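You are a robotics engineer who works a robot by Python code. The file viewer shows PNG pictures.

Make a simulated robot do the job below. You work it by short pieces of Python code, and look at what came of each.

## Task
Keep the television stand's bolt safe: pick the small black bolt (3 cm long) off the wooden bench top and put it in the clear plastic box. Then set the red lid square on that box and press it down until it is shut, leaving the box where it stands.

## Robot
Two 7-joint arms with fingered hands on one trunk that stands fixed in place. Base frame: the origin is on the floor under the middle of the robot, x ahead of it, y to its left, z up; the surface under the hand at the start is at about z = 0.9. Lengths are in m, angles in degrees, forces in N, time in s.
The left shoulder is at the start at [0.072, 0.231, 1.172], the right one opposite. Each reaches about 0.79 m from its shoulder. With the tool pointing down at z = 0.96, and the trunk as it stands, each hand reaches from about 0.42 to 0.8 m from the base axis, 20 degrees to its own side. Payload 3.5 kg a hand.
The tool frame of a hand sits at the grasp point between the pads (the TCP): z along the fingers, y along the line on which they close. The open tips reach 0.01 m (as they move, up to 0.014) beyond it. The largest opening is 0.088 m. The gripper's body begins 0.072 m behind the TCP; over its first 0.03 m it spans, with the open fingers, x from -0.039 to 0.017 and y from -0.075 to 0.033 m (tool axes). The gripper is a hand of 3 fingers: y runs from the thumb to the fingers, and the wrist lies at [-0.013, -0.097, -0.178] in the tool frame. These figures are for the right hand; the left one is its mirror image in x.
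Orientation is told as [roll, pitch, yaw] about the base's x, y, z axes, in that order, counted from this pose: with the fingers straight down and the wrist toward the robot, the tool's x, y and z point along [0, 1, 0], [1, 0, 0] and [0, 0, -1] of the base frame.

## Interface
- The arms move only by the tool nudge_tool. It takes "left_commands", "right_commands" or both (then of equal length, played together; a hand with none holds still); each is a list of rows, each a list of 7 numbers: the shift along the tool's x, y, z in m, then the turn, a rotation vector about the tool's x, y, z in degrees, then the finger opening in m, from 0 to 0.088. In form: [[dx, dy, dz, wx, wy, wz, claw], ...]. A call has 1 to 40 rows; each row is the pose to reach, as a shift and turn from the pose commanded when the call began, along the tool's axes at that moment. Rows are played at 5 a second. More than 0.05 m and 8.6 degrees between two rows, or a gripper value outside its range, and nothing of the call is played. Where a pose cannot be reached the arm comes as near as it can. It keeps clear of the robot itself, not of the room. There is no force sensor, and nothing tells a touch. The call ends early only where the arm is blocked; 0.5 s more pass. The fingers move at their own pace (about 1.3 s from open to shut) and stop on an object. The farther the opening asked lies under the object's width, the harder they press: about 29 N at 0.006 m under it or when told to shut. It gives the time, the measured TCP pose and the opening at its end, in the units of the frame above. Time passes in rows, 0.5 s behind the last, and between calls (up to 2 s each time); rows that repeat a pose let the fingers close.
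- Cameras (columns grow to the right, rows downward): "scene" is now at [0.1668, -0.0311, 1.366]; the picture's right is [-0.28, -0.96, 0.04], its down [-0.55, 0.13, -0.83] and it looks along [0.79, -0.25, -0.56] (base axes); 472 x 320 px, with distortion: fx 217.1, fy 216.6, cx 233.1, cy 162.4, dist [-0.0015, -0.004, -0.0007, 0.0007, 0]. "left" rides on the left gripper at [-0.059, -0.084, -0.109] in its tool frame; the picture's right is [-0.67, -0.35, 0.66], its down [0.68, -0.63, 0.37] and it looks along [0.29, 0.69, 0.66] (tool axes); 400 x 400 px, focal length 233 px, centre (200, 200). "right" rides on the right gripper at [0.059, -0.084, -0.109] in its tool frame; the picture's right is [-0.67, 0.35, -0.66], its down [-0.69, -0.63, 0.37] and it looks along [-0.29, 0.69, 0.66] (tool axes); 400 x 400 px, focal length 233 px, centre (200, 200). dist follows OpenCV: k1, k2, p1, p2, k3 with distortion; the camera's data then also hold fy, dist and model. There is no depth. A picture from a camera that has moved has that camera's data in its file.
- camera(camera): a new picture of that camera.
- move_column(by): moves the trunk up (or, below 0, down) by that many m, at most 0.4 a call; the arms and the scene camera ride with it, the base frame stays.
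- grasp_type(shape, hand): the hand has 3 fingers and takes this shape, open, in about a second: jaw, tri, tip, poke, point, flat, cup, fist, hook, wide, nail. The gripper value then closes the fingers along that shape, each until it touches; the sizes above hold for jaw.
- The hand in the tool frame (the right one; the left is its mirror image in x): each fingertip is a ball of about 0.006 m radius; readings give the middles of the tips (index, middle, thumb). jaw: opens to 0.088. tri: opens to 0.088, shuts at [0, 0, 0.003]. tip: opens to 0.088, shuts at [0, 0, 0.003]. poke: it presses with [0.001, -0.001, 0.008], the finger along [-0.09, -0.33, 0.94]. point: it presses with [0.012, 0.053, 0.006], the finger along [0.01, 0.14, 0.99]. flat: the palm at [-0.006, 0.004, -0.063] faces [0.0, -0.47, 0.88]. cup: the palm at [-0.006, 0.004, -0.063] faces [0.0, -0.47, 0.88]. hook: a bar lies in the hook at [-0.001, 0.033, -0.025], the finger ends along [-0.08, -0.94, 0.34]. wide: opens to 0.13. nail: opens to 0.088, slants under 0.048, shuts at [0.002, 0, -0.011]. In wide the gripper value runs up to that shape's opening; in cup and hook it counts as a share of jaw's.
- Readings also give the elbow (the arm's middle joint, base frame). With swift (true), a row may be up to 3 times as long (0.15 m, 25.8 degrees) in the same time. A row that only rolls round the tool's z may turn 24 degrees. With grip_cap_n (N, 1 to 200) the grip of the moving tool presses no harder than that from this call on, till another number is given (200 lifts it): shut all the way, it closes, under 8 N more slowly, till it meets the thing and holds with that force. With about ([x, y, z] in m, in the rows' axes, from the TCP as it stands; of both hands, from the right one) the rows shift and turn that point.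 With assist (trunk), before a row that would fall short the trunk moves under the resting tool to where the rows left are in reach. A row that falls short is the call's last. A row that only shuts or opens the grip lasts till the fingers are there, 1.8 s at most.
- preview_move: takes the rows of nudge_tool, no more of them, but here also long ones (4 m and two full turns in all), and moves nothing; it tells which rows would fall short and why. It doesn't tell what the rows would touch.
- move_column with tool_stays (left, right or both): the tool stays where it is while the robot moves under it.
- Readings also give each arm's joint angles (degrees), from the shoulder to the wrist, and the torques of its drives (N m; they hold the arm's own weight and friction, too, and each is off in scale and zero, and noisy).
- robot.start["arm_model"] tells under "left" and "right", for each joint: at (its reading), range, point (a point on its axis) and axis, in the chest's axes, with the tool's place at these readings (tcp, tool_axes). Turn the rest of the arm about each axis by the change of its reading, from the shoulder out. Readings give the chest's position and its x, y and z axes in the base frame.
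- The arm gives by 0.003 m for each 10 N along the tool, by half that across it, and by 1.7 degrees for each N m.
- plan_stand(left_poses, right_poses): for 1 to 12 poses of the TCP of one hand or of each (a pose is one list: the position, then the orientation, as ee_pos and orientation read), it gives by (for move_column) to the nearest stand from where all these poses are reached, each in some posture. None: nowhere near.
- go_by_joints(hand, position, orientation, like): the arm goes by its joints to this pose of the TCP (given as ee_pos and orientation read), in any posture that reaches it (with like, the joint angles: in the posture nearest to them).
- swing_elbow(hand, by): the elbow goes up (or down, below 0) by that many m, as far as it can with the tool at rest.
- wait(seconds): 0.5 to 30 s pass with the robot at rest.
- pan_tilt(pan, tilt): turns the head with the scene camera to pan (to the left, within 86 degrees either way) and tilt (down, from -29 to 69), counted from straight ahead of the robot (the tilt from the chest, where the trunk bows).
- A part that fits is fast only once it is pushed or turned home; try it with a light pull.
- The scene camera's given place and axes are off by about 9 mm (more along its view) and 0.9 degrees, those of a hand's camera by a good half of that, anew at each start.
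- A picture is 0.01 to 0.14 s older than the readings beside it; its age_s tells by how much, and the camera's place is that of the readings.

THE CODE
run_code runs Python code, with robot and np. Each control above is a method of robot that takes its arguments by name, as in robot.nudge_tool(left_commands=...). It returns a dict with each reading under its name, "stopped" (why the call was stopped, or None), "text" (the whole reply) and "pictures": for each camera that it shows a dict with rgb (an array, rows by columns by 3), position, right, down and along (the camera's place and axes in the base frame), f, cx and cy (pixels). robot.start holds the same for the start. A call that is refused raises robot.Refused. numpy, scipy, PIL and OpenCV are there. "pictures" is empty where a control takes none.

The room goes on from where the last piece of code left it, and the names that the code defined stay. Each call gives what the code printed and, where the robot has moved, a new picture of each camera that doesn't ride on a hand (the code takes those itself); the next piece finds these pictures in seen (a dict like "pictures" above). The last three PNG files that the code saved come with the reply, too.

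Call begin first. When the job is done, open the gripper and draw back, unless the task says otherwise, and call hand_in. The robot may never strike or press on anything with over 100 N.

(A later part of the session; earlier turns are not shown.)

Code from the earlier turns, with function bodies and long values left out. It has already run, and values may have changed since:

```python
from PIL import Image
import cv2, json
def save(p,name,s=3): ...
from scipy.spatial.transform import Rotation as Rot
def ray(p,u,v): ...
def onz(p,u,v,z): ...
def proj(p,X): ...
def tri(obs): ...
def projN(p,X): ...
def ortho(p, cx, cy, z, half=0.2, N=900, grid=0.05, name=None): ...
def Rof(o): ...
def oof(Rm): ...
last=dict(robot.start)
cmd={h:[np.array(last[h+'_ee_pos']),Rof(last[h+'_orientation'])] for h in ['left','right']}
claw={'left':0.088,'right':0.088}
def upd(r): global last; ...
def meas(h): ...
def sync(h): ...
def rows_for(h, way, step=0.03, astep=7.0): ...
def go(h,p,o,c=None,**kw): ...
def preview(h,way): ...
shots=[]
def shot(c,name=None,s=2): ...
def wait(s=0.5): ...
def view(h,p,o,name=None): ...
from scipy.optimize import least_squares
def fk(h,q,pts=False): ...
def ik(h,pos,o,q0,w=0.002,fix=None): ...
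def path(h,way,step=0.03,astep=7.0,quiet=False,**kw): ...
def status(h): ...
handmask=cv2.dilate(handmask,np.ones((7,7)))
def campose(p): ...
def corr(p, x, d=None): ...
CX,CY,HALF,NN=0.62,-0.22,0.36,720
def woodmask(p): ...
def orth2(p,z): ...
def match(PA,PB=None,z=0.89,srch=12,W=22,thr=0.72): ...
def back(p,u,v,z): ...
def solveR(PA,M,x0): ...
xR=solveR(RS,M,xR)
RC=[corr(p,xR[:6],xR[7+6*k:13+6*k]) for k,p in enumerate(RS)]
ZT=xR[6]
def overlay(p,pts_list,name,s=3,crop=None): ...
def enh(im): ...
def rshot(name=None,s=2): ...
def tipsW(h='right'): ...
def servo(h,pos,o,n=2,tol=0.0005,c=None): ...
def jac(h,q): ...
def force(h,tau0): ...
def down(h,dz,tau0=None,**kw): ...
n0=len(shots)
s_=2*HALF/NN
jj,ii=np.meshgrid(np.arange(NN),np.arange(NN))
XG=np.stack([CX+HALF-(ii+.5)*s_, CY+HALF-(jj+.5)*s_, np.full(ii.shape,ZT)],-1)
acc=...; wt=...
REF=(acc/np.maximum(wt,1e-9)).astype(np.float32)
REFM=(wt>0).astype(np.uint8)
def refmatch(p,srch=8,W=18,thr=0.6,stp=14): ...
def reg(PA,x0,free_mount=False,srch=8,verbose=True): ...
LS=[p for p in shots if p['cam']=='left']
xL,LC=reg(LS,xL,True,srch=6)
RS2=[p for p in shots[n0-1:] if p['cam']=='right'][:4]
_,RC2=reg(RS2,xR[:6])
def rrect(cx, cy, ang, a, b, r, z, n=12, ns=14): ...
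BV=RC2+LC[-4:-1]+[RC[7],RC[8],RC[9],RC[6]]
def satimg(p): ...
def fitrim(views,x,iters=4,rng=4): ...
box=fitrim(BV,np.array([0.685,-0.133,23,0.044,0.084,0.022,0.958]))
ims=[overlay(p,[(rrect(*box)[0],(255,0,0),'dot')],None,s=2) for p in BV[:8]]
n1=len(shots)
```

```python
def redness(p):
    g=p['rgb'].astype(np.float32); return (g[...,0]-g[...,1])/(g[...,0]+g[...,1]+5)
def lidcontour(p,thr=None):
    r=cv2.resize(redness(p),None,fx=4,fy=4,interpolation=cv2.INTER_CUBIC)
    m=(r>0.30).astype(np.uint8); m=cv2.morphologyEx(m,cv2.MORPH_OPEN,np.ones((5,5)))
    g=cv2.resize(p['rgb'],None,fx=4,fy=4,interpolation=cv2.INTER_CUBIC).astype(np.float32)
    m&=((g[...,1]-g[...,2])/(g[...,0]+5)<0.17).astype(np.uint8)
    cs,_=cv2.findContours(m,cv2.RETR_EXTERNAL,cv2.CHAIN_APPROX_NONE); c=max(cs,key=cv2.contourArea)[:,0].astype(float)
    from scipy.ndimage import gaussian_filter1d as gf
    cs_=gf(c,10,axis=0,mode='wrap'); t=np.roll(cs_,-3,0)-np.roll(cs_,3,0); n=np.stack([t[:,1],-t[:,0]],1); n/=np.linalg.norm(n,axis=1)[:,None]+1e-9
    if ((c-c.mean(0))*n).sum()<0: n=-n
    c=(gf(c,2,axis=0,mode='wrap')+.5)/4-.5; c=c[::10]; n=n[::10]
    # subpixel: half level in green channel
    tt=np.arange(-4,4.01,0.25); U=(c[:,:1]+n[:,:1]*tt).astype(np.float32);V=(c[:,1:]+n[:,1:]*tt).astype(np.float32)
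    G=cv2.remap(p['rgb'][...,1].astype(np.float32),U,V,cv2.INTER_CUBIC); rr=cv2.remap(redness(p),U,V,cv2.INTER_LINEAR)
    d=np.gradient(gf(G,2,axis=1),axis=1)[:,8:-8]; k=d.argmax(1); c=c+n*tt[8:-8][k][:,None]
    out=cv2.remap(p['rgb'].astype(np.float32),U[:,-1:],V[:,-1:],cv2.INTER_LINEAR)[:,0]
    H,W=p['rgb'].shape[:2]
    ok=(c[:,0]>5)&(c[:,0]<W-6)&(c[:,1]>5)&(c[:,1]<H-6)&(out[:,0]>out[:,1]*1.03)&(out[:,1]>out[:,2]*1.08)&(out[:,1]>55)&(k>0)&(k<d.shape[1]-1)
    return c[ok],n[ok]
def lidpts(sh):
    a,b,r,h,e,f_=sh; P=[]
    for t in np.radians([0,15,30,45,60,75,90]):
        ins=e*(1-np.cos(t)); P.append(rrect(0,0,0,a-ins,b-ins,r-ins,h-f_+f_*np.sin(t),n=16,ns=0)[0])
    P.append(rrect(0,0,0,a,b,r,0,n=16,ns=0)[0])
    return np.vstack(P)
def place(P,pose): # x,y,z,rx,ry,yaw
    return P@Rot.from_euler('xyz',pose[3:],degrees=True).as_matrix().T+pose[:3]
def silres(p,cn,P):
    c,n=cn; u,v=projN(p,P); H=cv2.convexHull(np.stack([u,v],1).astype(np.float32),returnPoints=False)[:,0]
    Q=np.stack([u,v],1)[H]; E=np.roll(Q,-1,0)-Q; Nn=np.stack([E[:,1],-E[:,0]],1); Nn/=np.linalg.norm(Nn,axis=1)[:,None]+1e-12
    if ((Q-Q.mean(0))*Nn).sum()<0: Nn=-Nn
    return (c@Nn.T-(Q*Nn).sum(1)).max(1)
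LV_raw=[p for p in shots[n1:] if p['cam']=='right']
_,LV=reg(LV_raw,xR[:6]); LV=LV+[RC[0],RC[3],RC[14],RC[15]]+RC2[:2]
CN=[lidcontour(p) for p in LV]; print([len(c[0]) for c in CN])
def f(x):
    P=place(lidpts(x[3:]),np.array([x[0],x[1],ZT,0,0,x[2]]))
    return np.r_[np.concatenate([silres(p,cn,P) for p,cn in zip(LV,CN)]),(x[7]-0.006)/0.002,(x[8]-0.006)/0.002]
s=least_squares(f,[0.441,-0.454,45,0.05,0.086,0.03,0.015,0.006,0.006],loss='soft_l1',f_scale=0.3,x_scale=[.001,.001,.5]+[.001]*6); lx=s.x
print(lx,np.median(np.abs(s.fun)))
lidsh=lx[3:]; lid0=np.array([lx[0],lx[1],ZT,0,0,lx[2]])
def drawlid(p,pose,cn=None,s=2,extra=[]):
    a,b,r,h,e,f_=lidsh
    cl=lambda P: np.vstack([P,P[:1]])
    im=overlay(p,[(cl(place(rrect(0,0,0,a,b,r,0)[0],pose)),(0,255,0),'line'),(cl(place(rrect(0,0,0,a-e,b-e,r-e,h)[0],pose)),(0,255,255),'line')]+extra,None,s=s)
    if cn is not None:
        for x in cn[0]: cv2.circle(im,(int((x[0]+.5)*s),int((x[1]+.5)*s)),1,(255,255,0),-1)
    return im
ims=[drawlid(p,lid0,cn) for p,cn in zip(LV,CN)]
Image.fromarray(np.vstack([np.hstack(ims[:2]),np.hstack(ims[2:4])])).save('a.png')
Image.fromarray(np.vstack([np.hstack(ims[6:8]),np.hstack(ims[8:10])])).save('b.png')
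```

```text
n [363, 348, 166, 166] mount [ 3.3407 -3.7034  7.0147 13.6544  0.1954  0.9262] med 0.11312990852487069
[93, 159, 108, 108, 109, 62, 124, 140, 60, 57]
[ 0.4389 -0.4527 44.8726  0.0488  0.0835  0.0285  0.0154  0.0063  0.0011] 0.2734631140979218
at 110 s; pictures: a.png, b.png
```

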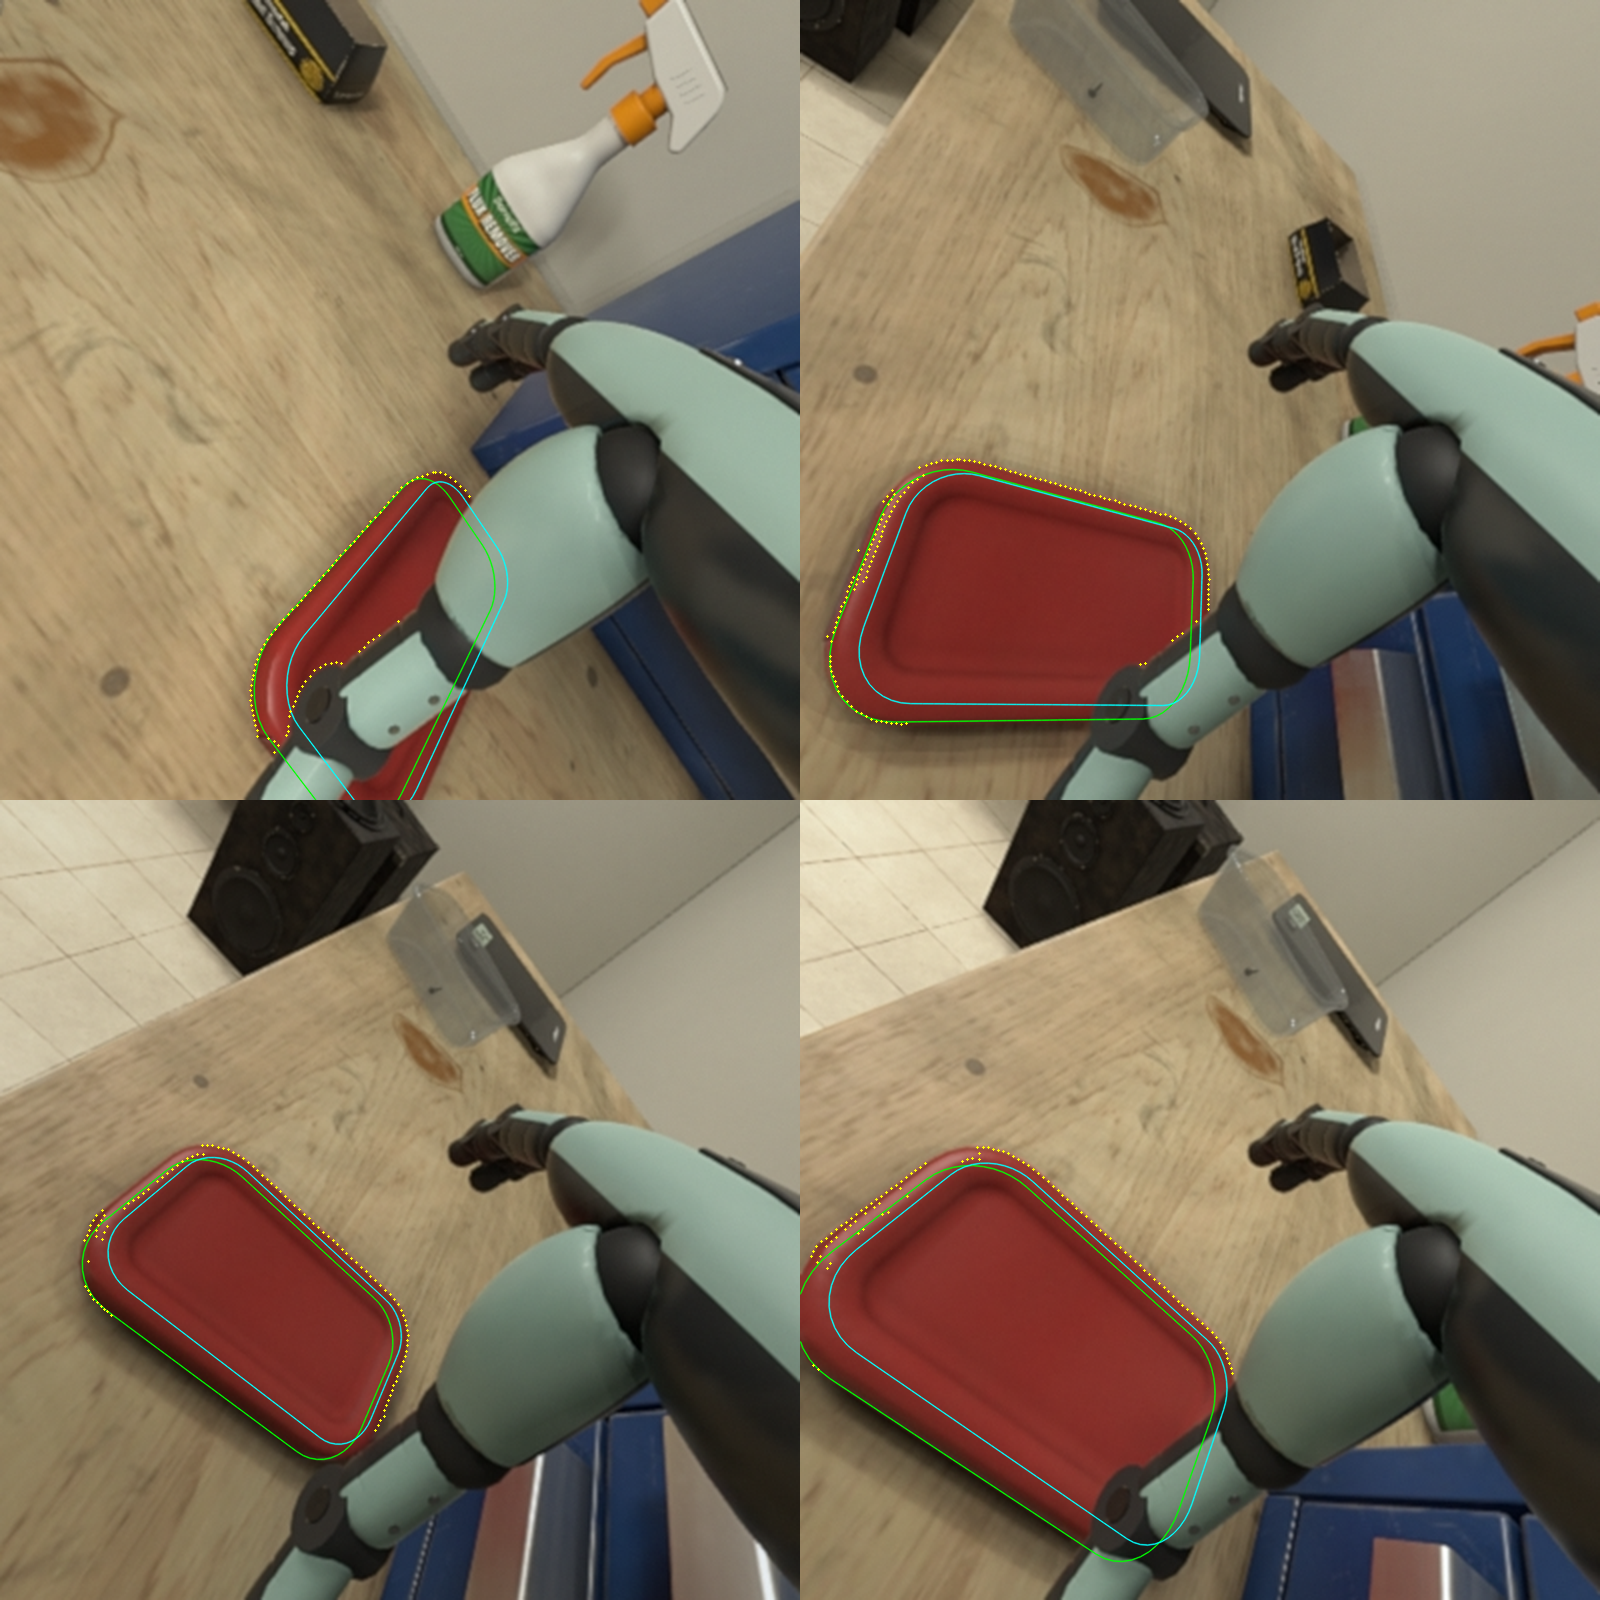

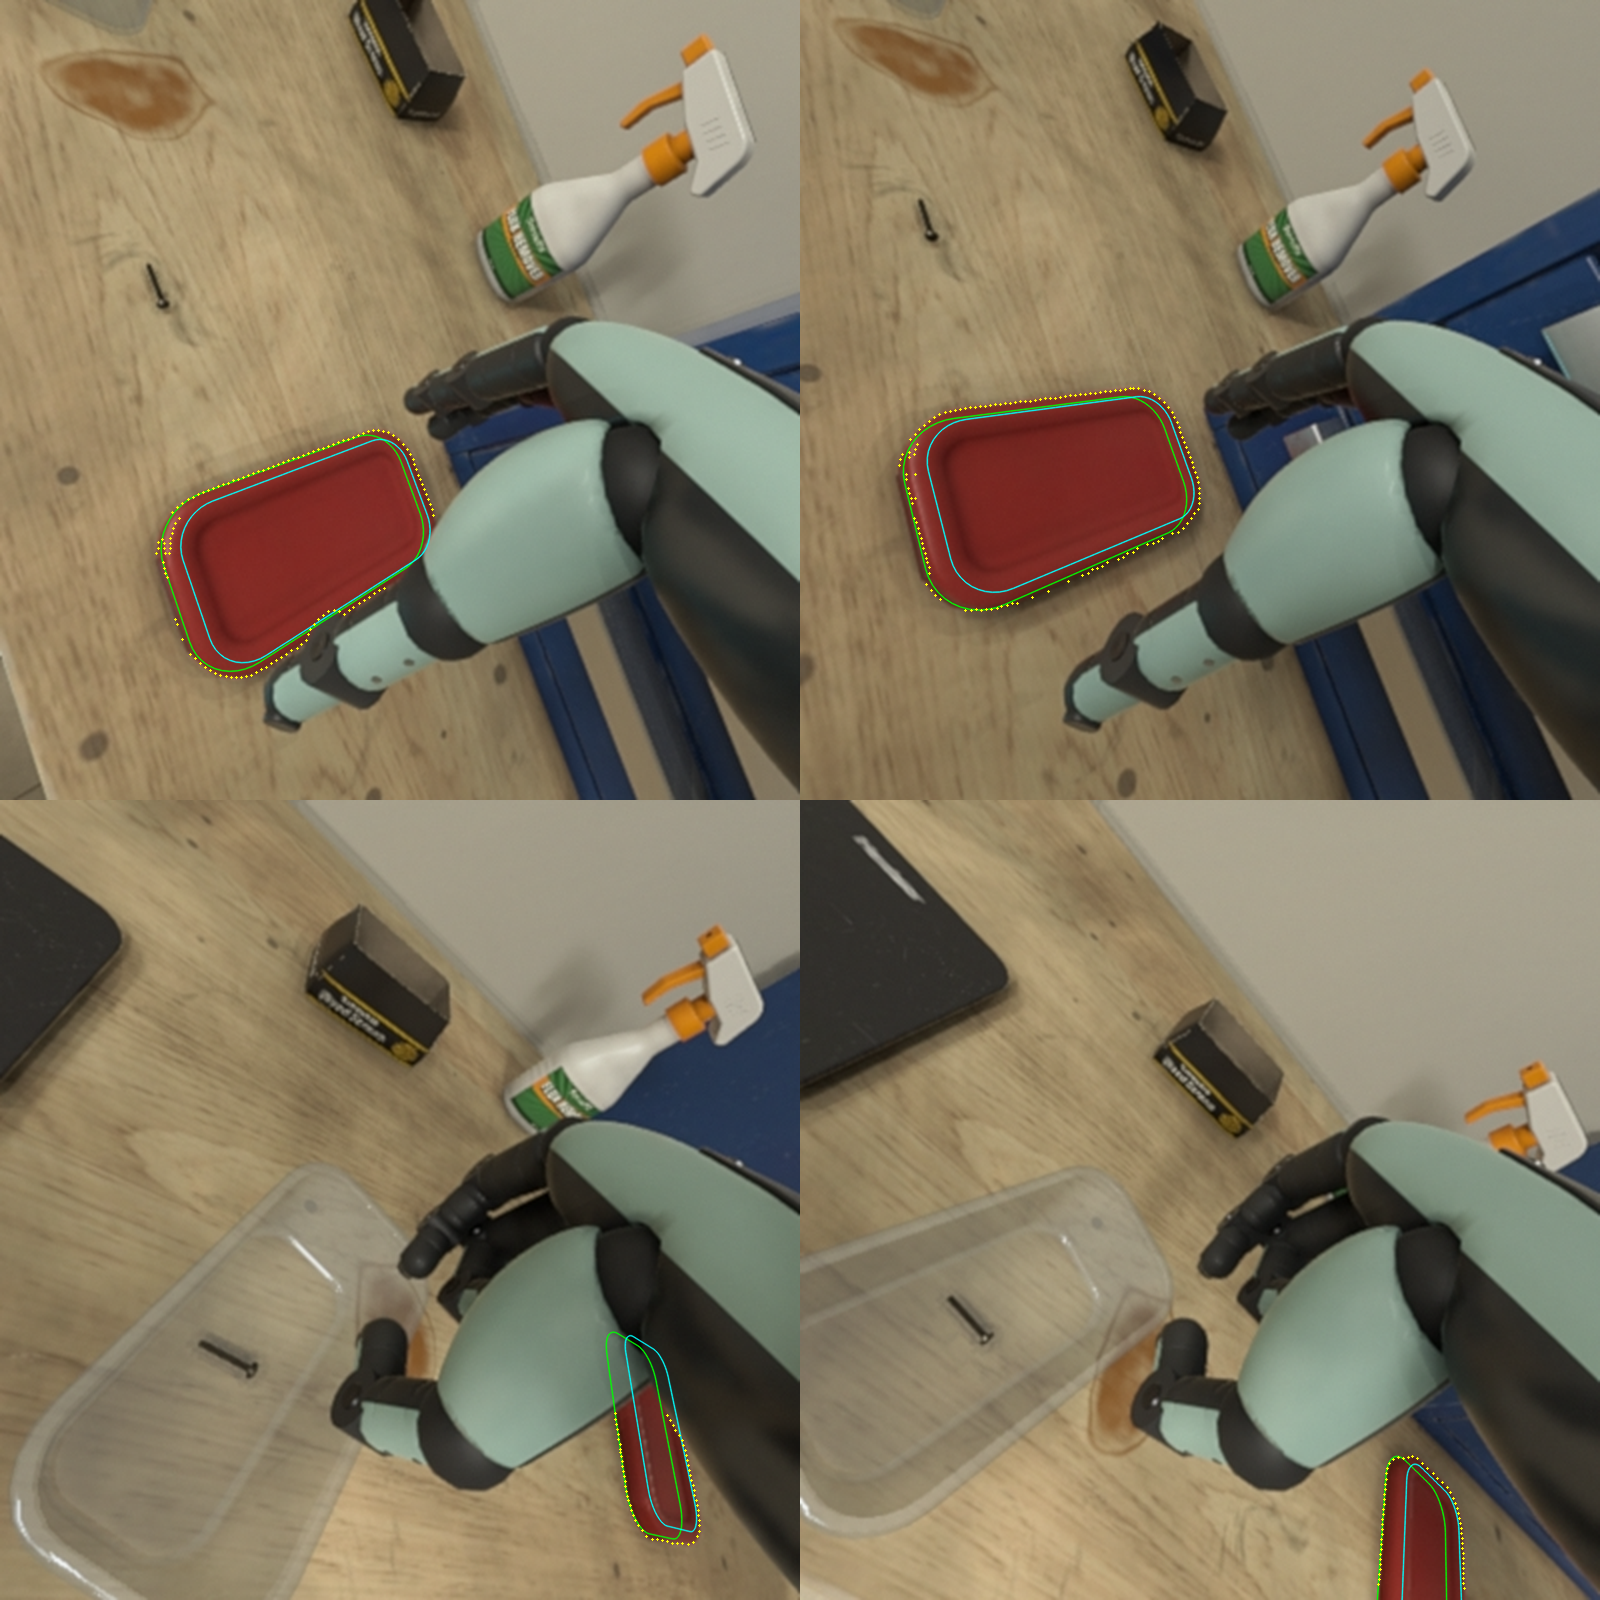

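```python
from scipy.ndimage import gaussian_filter1d as gf
def redlin(p):
    g=p['rgb'].astype(np.float32); return (g[...,0]-g[...,1])-1.2*(g[...,1]-g[...,2])
def lidcontour(p,woodonly=True):
    rl=redlin(p)
    r=cv2.resize(rl,None,fx=4,fy=4,interpolation=cv2.INTER_CUBIC)
    g=cv2.resize(p['rgb'],None,fx=4,fy=4,interpolation=cv2.INTER_CUBIC).astype(np.float32)
    m=((r>20)&(r/(g[...,0]+5)>0.2)).astype(np.uint8); m=cv2.morphologyEx(m,cv2.MORPH_OPEN,np.ones((5,5)))
    cs,_=cv2.findContours(m,cv2.RETR_EXTERNAL,cv2.CHAIN_APPROX_NONE); C=[];Nn=[]
    amax=max(cv2.contourArea(c) for c in cs)
    for c in cs:
        if cv2.contourArea(c)<0.08*amax: continue
        c=c[:,0].astype(float)
        cs_=gf(c,10,axis=0,mode='wrap'); t=np.roll(cs_,-3,0)-np.roll(cs_,3,0); n=np.stack([t[:,1],-t[:,0]],1); n/=np.linalg.norm(n,axis=1)[:,None]+1e-9
        if ((c-c.mean(0))*n).sum()<0: n=-n
        c=(gf(c,2,axis=0,mode='wrap')+.5)/4-.5; C.append(c[::10]); Nn.append(n[::10])
    c=np.vstack(C);n=np.vstack(Nn)
    tt=np.arange(-4,4.01,0.25); U=(c[:,:1]+n[:,:1]*tt).astype(np.float32);V=(c[:,1:]+n[:,1:]*tt).astype(np.float32)
    G=cv2.remap(p['rgb'][...,1].astype(np.float32),U,V,cv2.INTER_CUBIC); Rr=cv2.remap(rl,U,V,cv2.INTER_CUBIC)
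    d=np.gradient(gf(G-0.5*Rr,2,axis=1),axis=1)[:,8:-8]; k=d.argmax(1); c=c+n*tt[8:-8][k][:,None]
    out=cv2.remap(p['rgb'].astype(np.float32),U[:,-1:],V[:,-1:],cv2.INTER_LINEAR)[:,0]
    H,W=p['rgb'].shape[:2]
    ok=(c[:,0]>5)&(c[:,0]<W-6)&(c[:,1]>5)&(c[:,1]<H-6)&(k>0)&(k<d.shape[1]-1)
    if woodonly: ok&=(out[:,0]>out[:,1]*1.03)&(out[:,1]>out[:,2]*1.17)&(out[:,1]>35)
    return c[ok],n[ok]
CN=[lidcontour(p) for p in LV]; print([len(c[0]) for c in CN])
def notab(p,cn):
    X=back(p,cn[0][:,0],cn[0][:,1],ZT+0.003); l=(X-lid0[:3])@Rot.from_euler('z',lid0[5],degrees=True).as_matrix()
    pc=(p['position']-lid0[:3])@Rot.from_euler('z',lid0[5],degrees=True).as_matrix()
    ok=~((l[:,1]>0.07)&(np.abs(l[:,0])<0.027)&(pc[1]>0.03)); return cn[0][ok],cn[1][ok]
CN=[notab(p,cn) for p,cn in zip(LV,CN)]
s=least_squares(f,[0.4389,-0.4527,45,0.049,0.084,0.029,0.016,0.005,0.005],loss='cauchy',f_scale=0.4,x_scale=[.001,.001,.5]+[.001]*6); lx=s.x
print(lx,np.median(np.abs(s.fun)))
lidsh=lx[3:]; lid0=np.array([lx[0],lx[1],ZT,0,0,lx[2]])
ims=[drawlid(p,lid0,cn) for p,cn in zip(LV,CN)]
Image.fromarray(np.vstack([np.hstack([ims[7],ims[1]]),np.hstack(ims[2:4])])).save('a.png')
```

```text
[105, 169, 109, 104, 107, 64, 113, 156, 62, 58]
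[ 0.4384 -0.4518 45.0578  0.0486  0.0848  0.0299  0.0158  0.0038  0.0017] 0.1503485192590972
at 110 s; pictures: a.png
```

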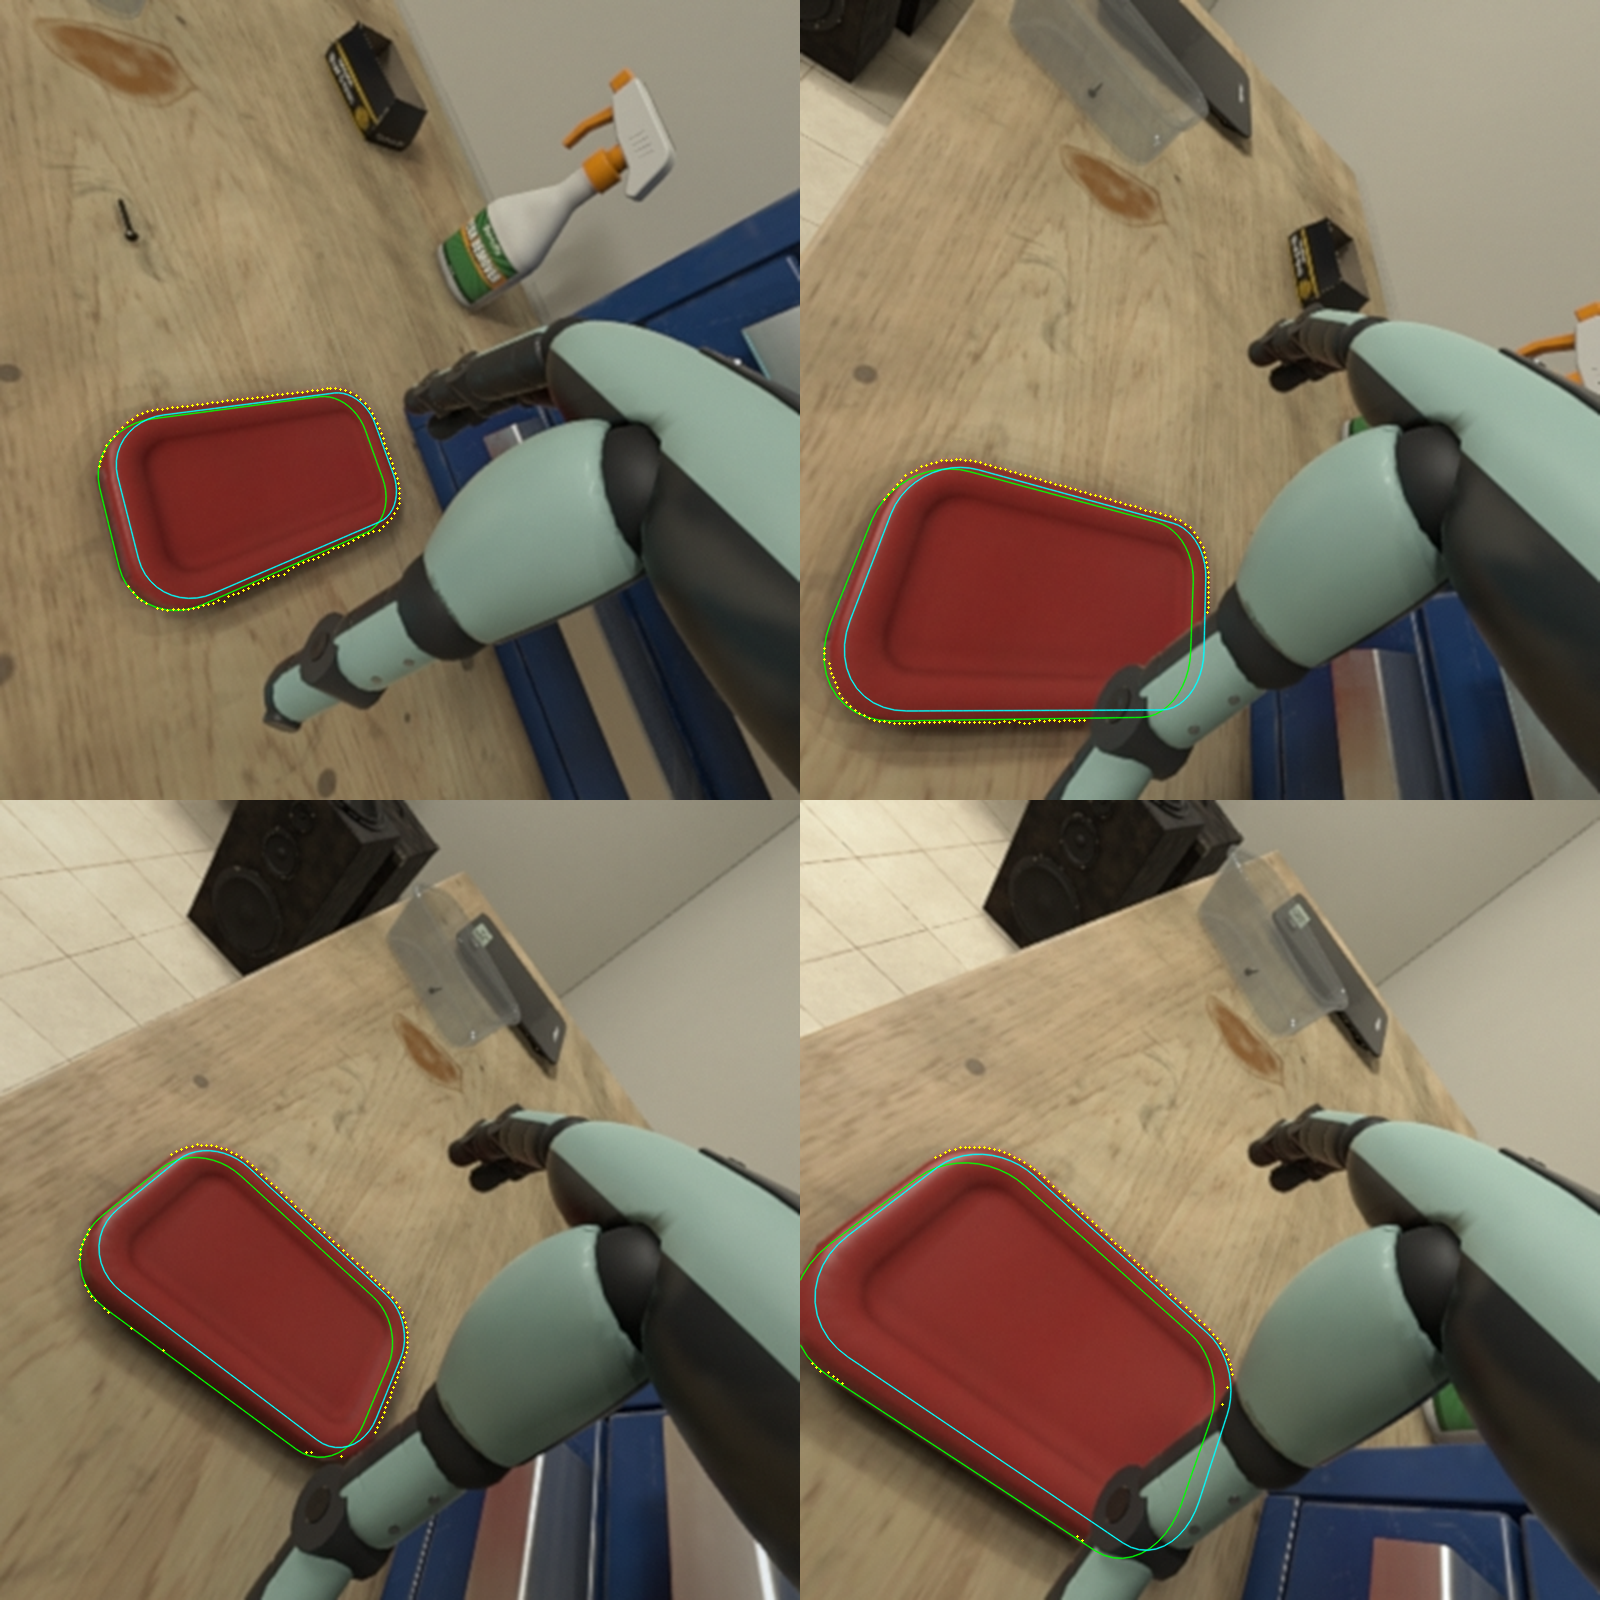

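```python
go('right',[0.4384,-0.4518,0.96],[0,0,45],0.13,grip_cap_n=12)
for c in (0.12,0.11,0.10,0.094,0.088,0.115):
    path('right',[(cmd['right'][0],cmd['right'][1],c)]*2,quiet=True); print(c,last['right_opening'],last['right_fingertips'])
status('right'); p=rshot('a.png'); shot('scene','b.png',3);
```

```text
right t 110.7 pos [0.437, -0.4502, 0.9574] ori [0.2, -0.2, 45.1] open 0.1298 elb [0.1206, -0.5049, 1.0119] q [14.9, 61.0, 22.5, 98.2, 122.6, -111.1, -1.5]
0.12 0.1197 [[0.005, 0.0649, -0.0079], [-0.0089, 0.0652, -0.0069], [-0.0001, -0.0661, -0.0082]]
0.11 0.1104 [[0.0048, 0.0596, -0.0045], [-0.0086, 0.0614, -0.0034], [0.0, -0.0613, -0.0056]]
0.1 0.101 [[0.0049, 0.0534, -0.0003], [-0.0086, 0.0541, -0.0003], [0.0001, -0.0529, -0.0019]]
0.094 0.092 [[0.005, 0.0529, 0.0009], [-0.0093, 0.0533, 0.0022], [0.0001, -0.052, -0.0002]]
0.088 0.083 [[0.0046, 0.0491, 0.002], [-0.0085, 0.05, 0.0028], [-0.0002, -0.0505, 0.0015]]
0.115 0.1083 [[0.0051, 0.0632, -0.0044], [-0.0091, 0.0637, -0.0054], [-0.0003, -0.0643, -0.0066]]
right t 122.9 pos [0.4367, -0.4502, 0.9576] ori [0.3, -0.2, 45.1] open 0.1083 elb [0.1206, -0.5049, 1.0119] q [14.9, 61.0, 22.4, 98.2, 122.7, -111.1, -1.5]
at 124 s; pictures: scene, a.png, b.png
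```

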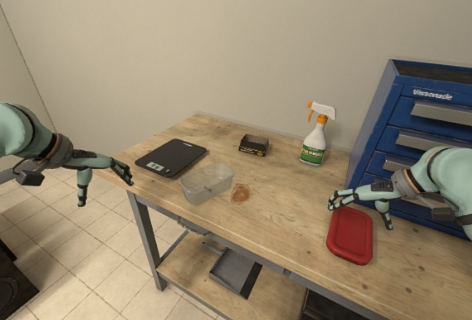

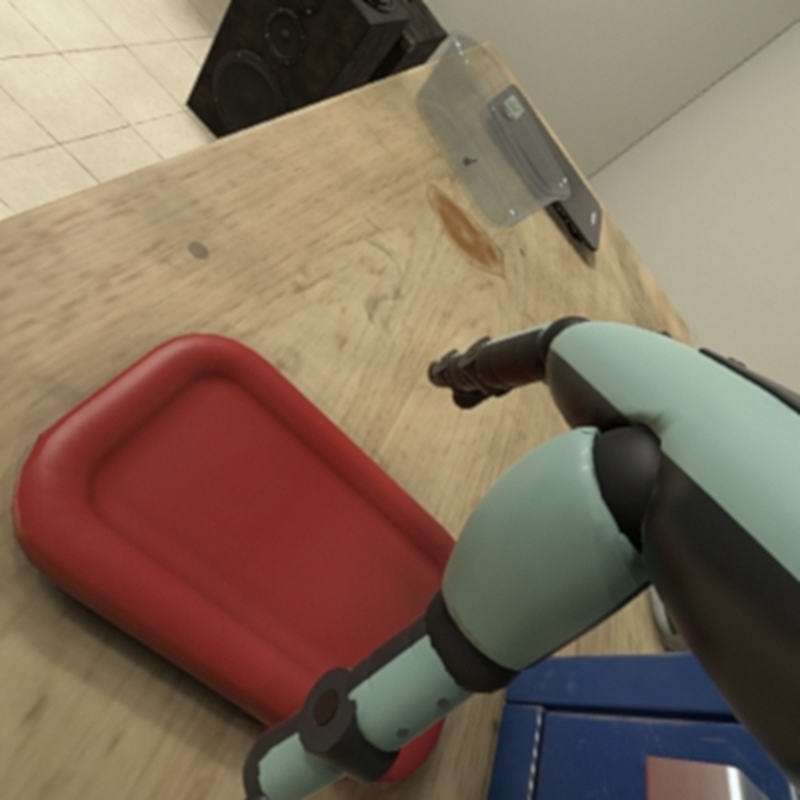

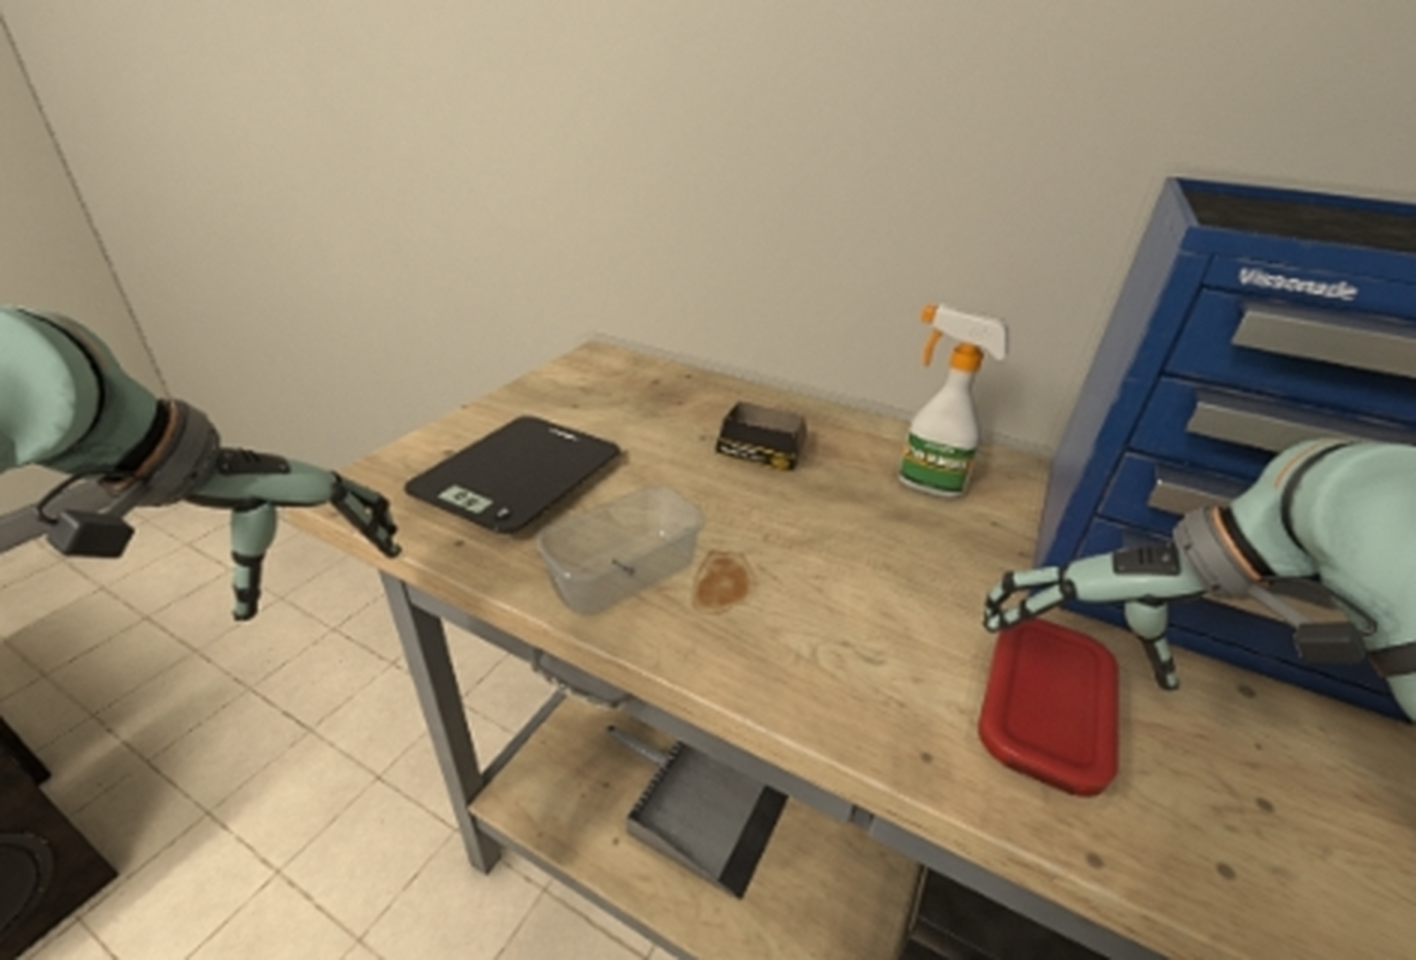

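```python
path('right',[(cmd['right'][0],cmd['right'][1],0.12)]*2,quiet=True)
r=upd(robot.swing_elbow(hand='right',by=0.08)); status('right')
go('right',[0.4384,-0.4518,0.925],[0,0,45],0.12,step=0.012)
servo('right',[0.4384,-0.4518,0.925],[0,0,45])
go('right',cmd['right'][0]+[0,0,0.9078-0.925],cmd['right'][1],0.12,step=0.006)
servo('right',[0.4384,-0.4518,0.9078],[0,0,45],tol=0.0008)
print(tipsW()); p=rshot(); Image.fromarray(drawlid(p,lid0,s=3)).save('a.png'); shot('scene','b.png',3);
```

```text
right t 127.6 pos [0.437, -0.4501, 0.9575] ori [0.3, -0.2, 45.1] open 0.1204 elb [0.0914, -0.5389, 1.0866] q [7.2, 78.2, 11.8, 97.5, 127.3, -85.9, -14.1]
right t 128.7 pos [0.437, -0.4522, 0.9243] ori [0.2, 0.0, 45.1] open 0.1204 elb [0.0895, -0.5318, 1.0676] q [6.6, 74.5, 9.7, 97.0, 123.0, -84.0, -16.9]
right t 129.9 pos [0.4382, -0.4533, 0.925] ori [-0.2, 0.0, 44.6] open 0.1204 elb [0.0916, -0.5293, 1.0641] q [6.5, 74.3, 10.0, 96.9, 122.5, -83.5, -16.9]
right t 130.8 pos [0.4391, -0.4513, 0.9067] ori [-0.2, 0.0, 44.6] open 0.1204 elb [0.0894, -0.5267, 1.055] q [6.6, 72.4, 8.7, 96.4, 120.4, -82.4, -18.2]
right t 132.1 pos [0.4387, -0.45, 0.9076] ori [0.0, -0.1, 45.1] open 0.1204 elb [0.0904, -0.5283, 1.0506] q [6.6, 72.4, 8.6, 96.6, 120.6, -82.6, -18.5]
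[[ 0.4824 -0.399   0.9152]
 [ 0.4909 -0.4098  0.915 ]
 [ 0.3914 -0.4973  0.917 ]]
at 132 s; pictures: scene, a.png, b.png
```

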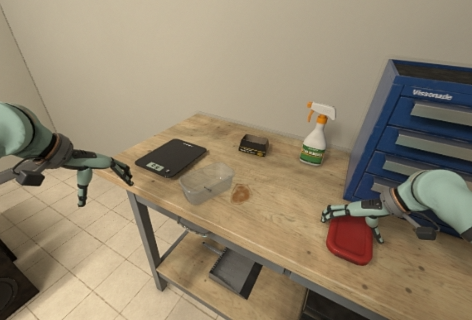

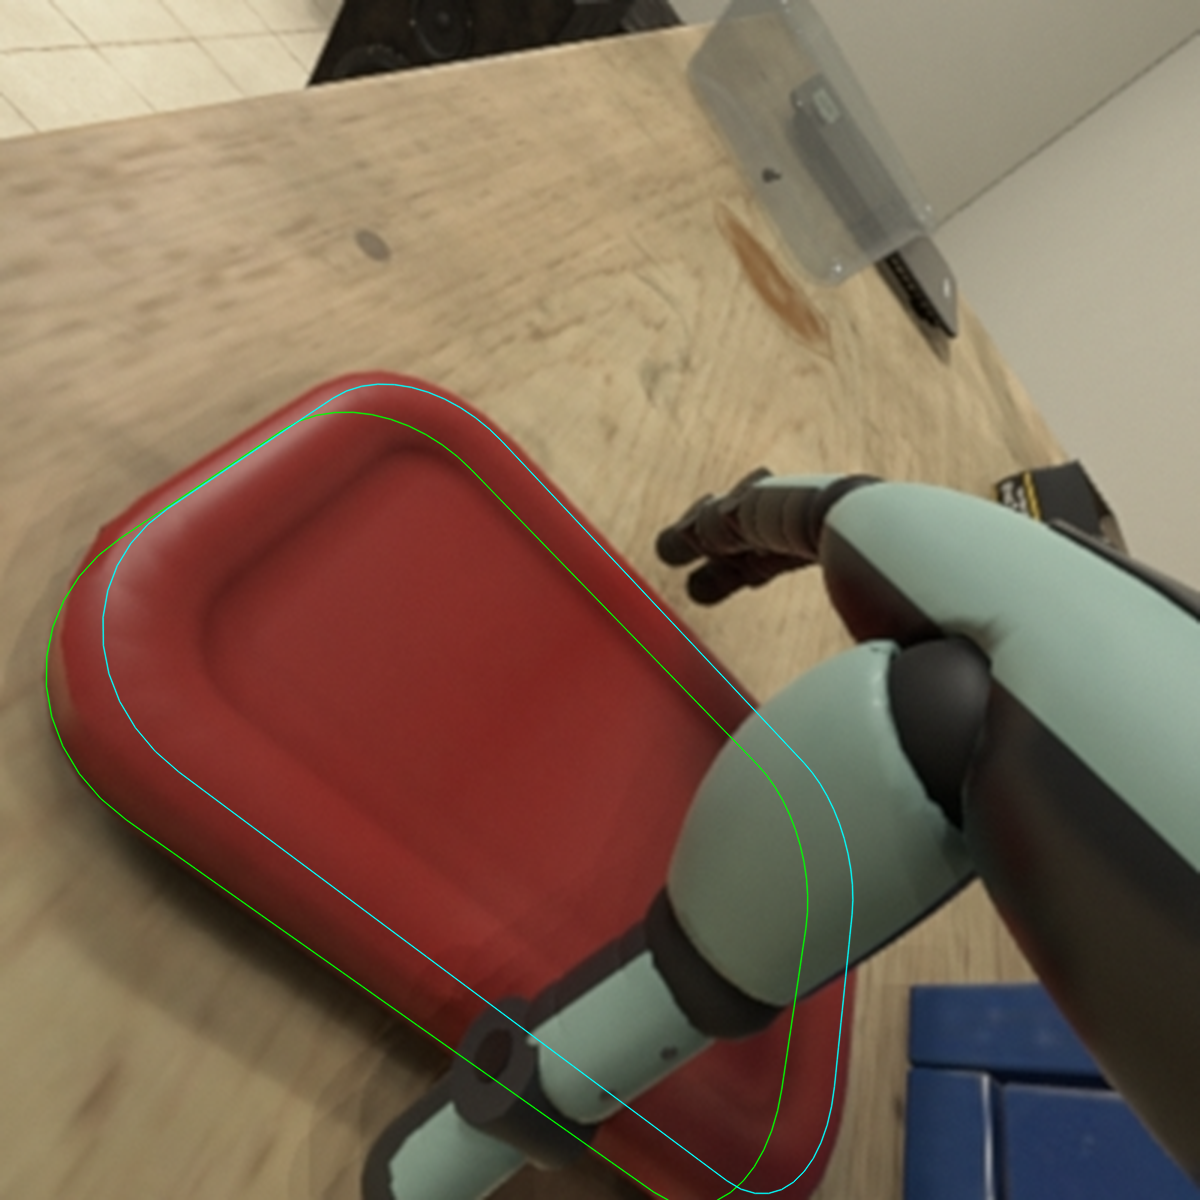

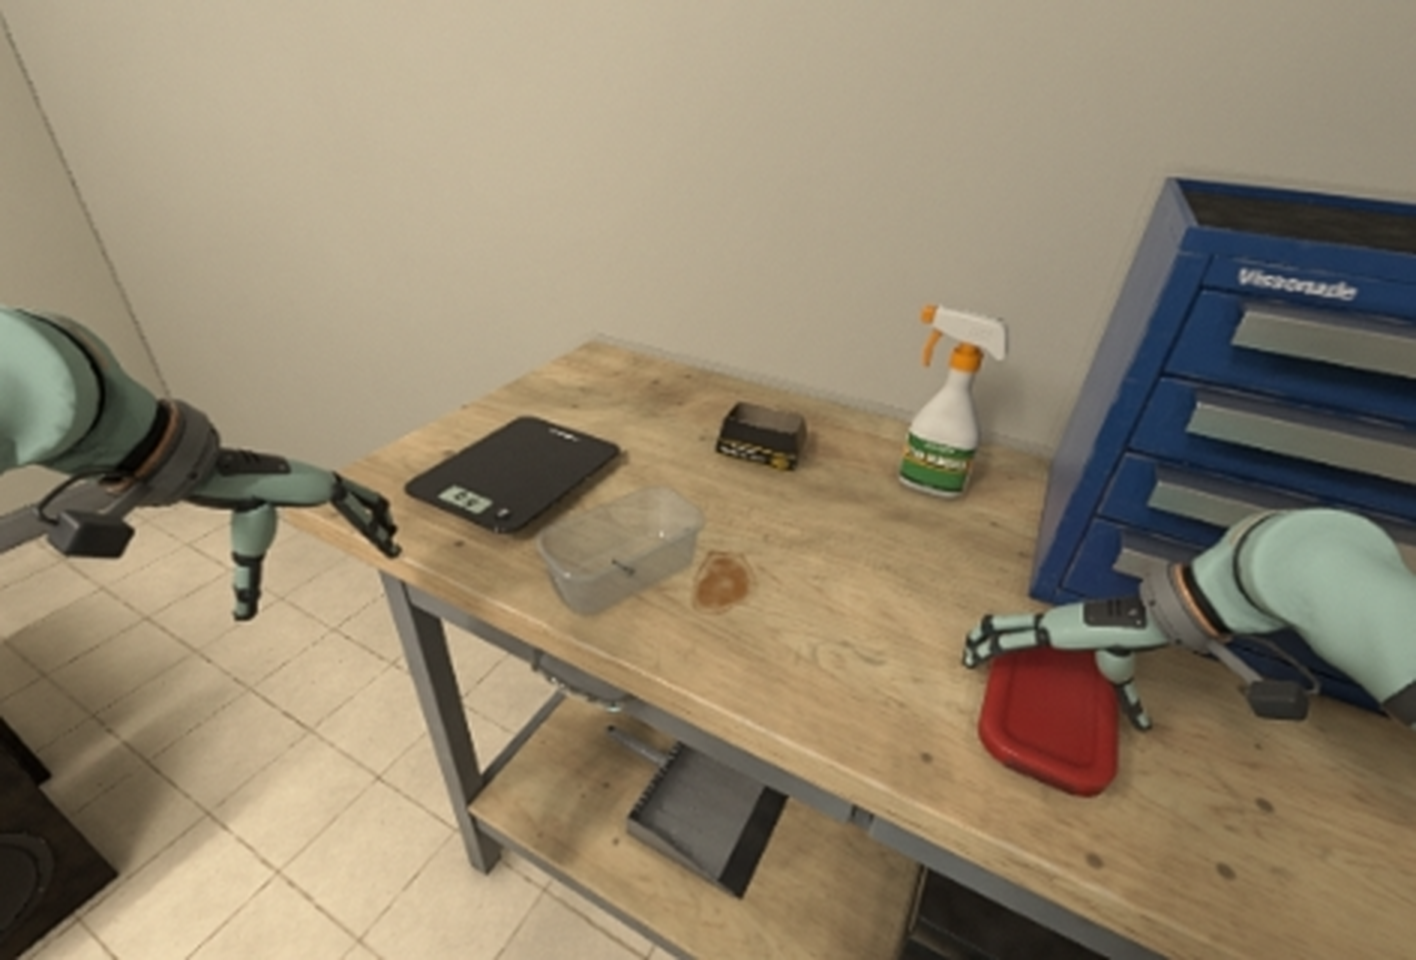

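```python
p_pre=p
path('right',[(cmd['right'][0],cmd['right'][1],c) for c in (0.112,0.104,0.096,0.085,0.085,0.085)],grip_cap_n=12)
print(last['right_fingertips'],tipsW())
p=rshot(); p_grip=p; Image.fromarray(drawlid(p,lid0,s=3)).save('a.png'); shot('scene','b.png',3);
```

```text
right t 134.4 pos [0.4379, -0.4496, 0.9089] ori [-0.1, -0.1, 45.2] open 0.0979 elb [0.0904, -0.5283, 1.0506] q [6.6, 72.4, 8.7, 96.5, 120.8, -82.6, -18.5]
[[0.0052, 0.0542, 0.0003], [-0.0095, 0.0535, 0.0], [0.0003, -0.053, -0.0015]] [[ 0.4724 -0.4075  0.9087]
 [ 0.4823 -0.4183  0.909 ]
 [ 0.4003 -0.487   0.9103]]
at 134 s; pictures: scene, a.png, b.png
```

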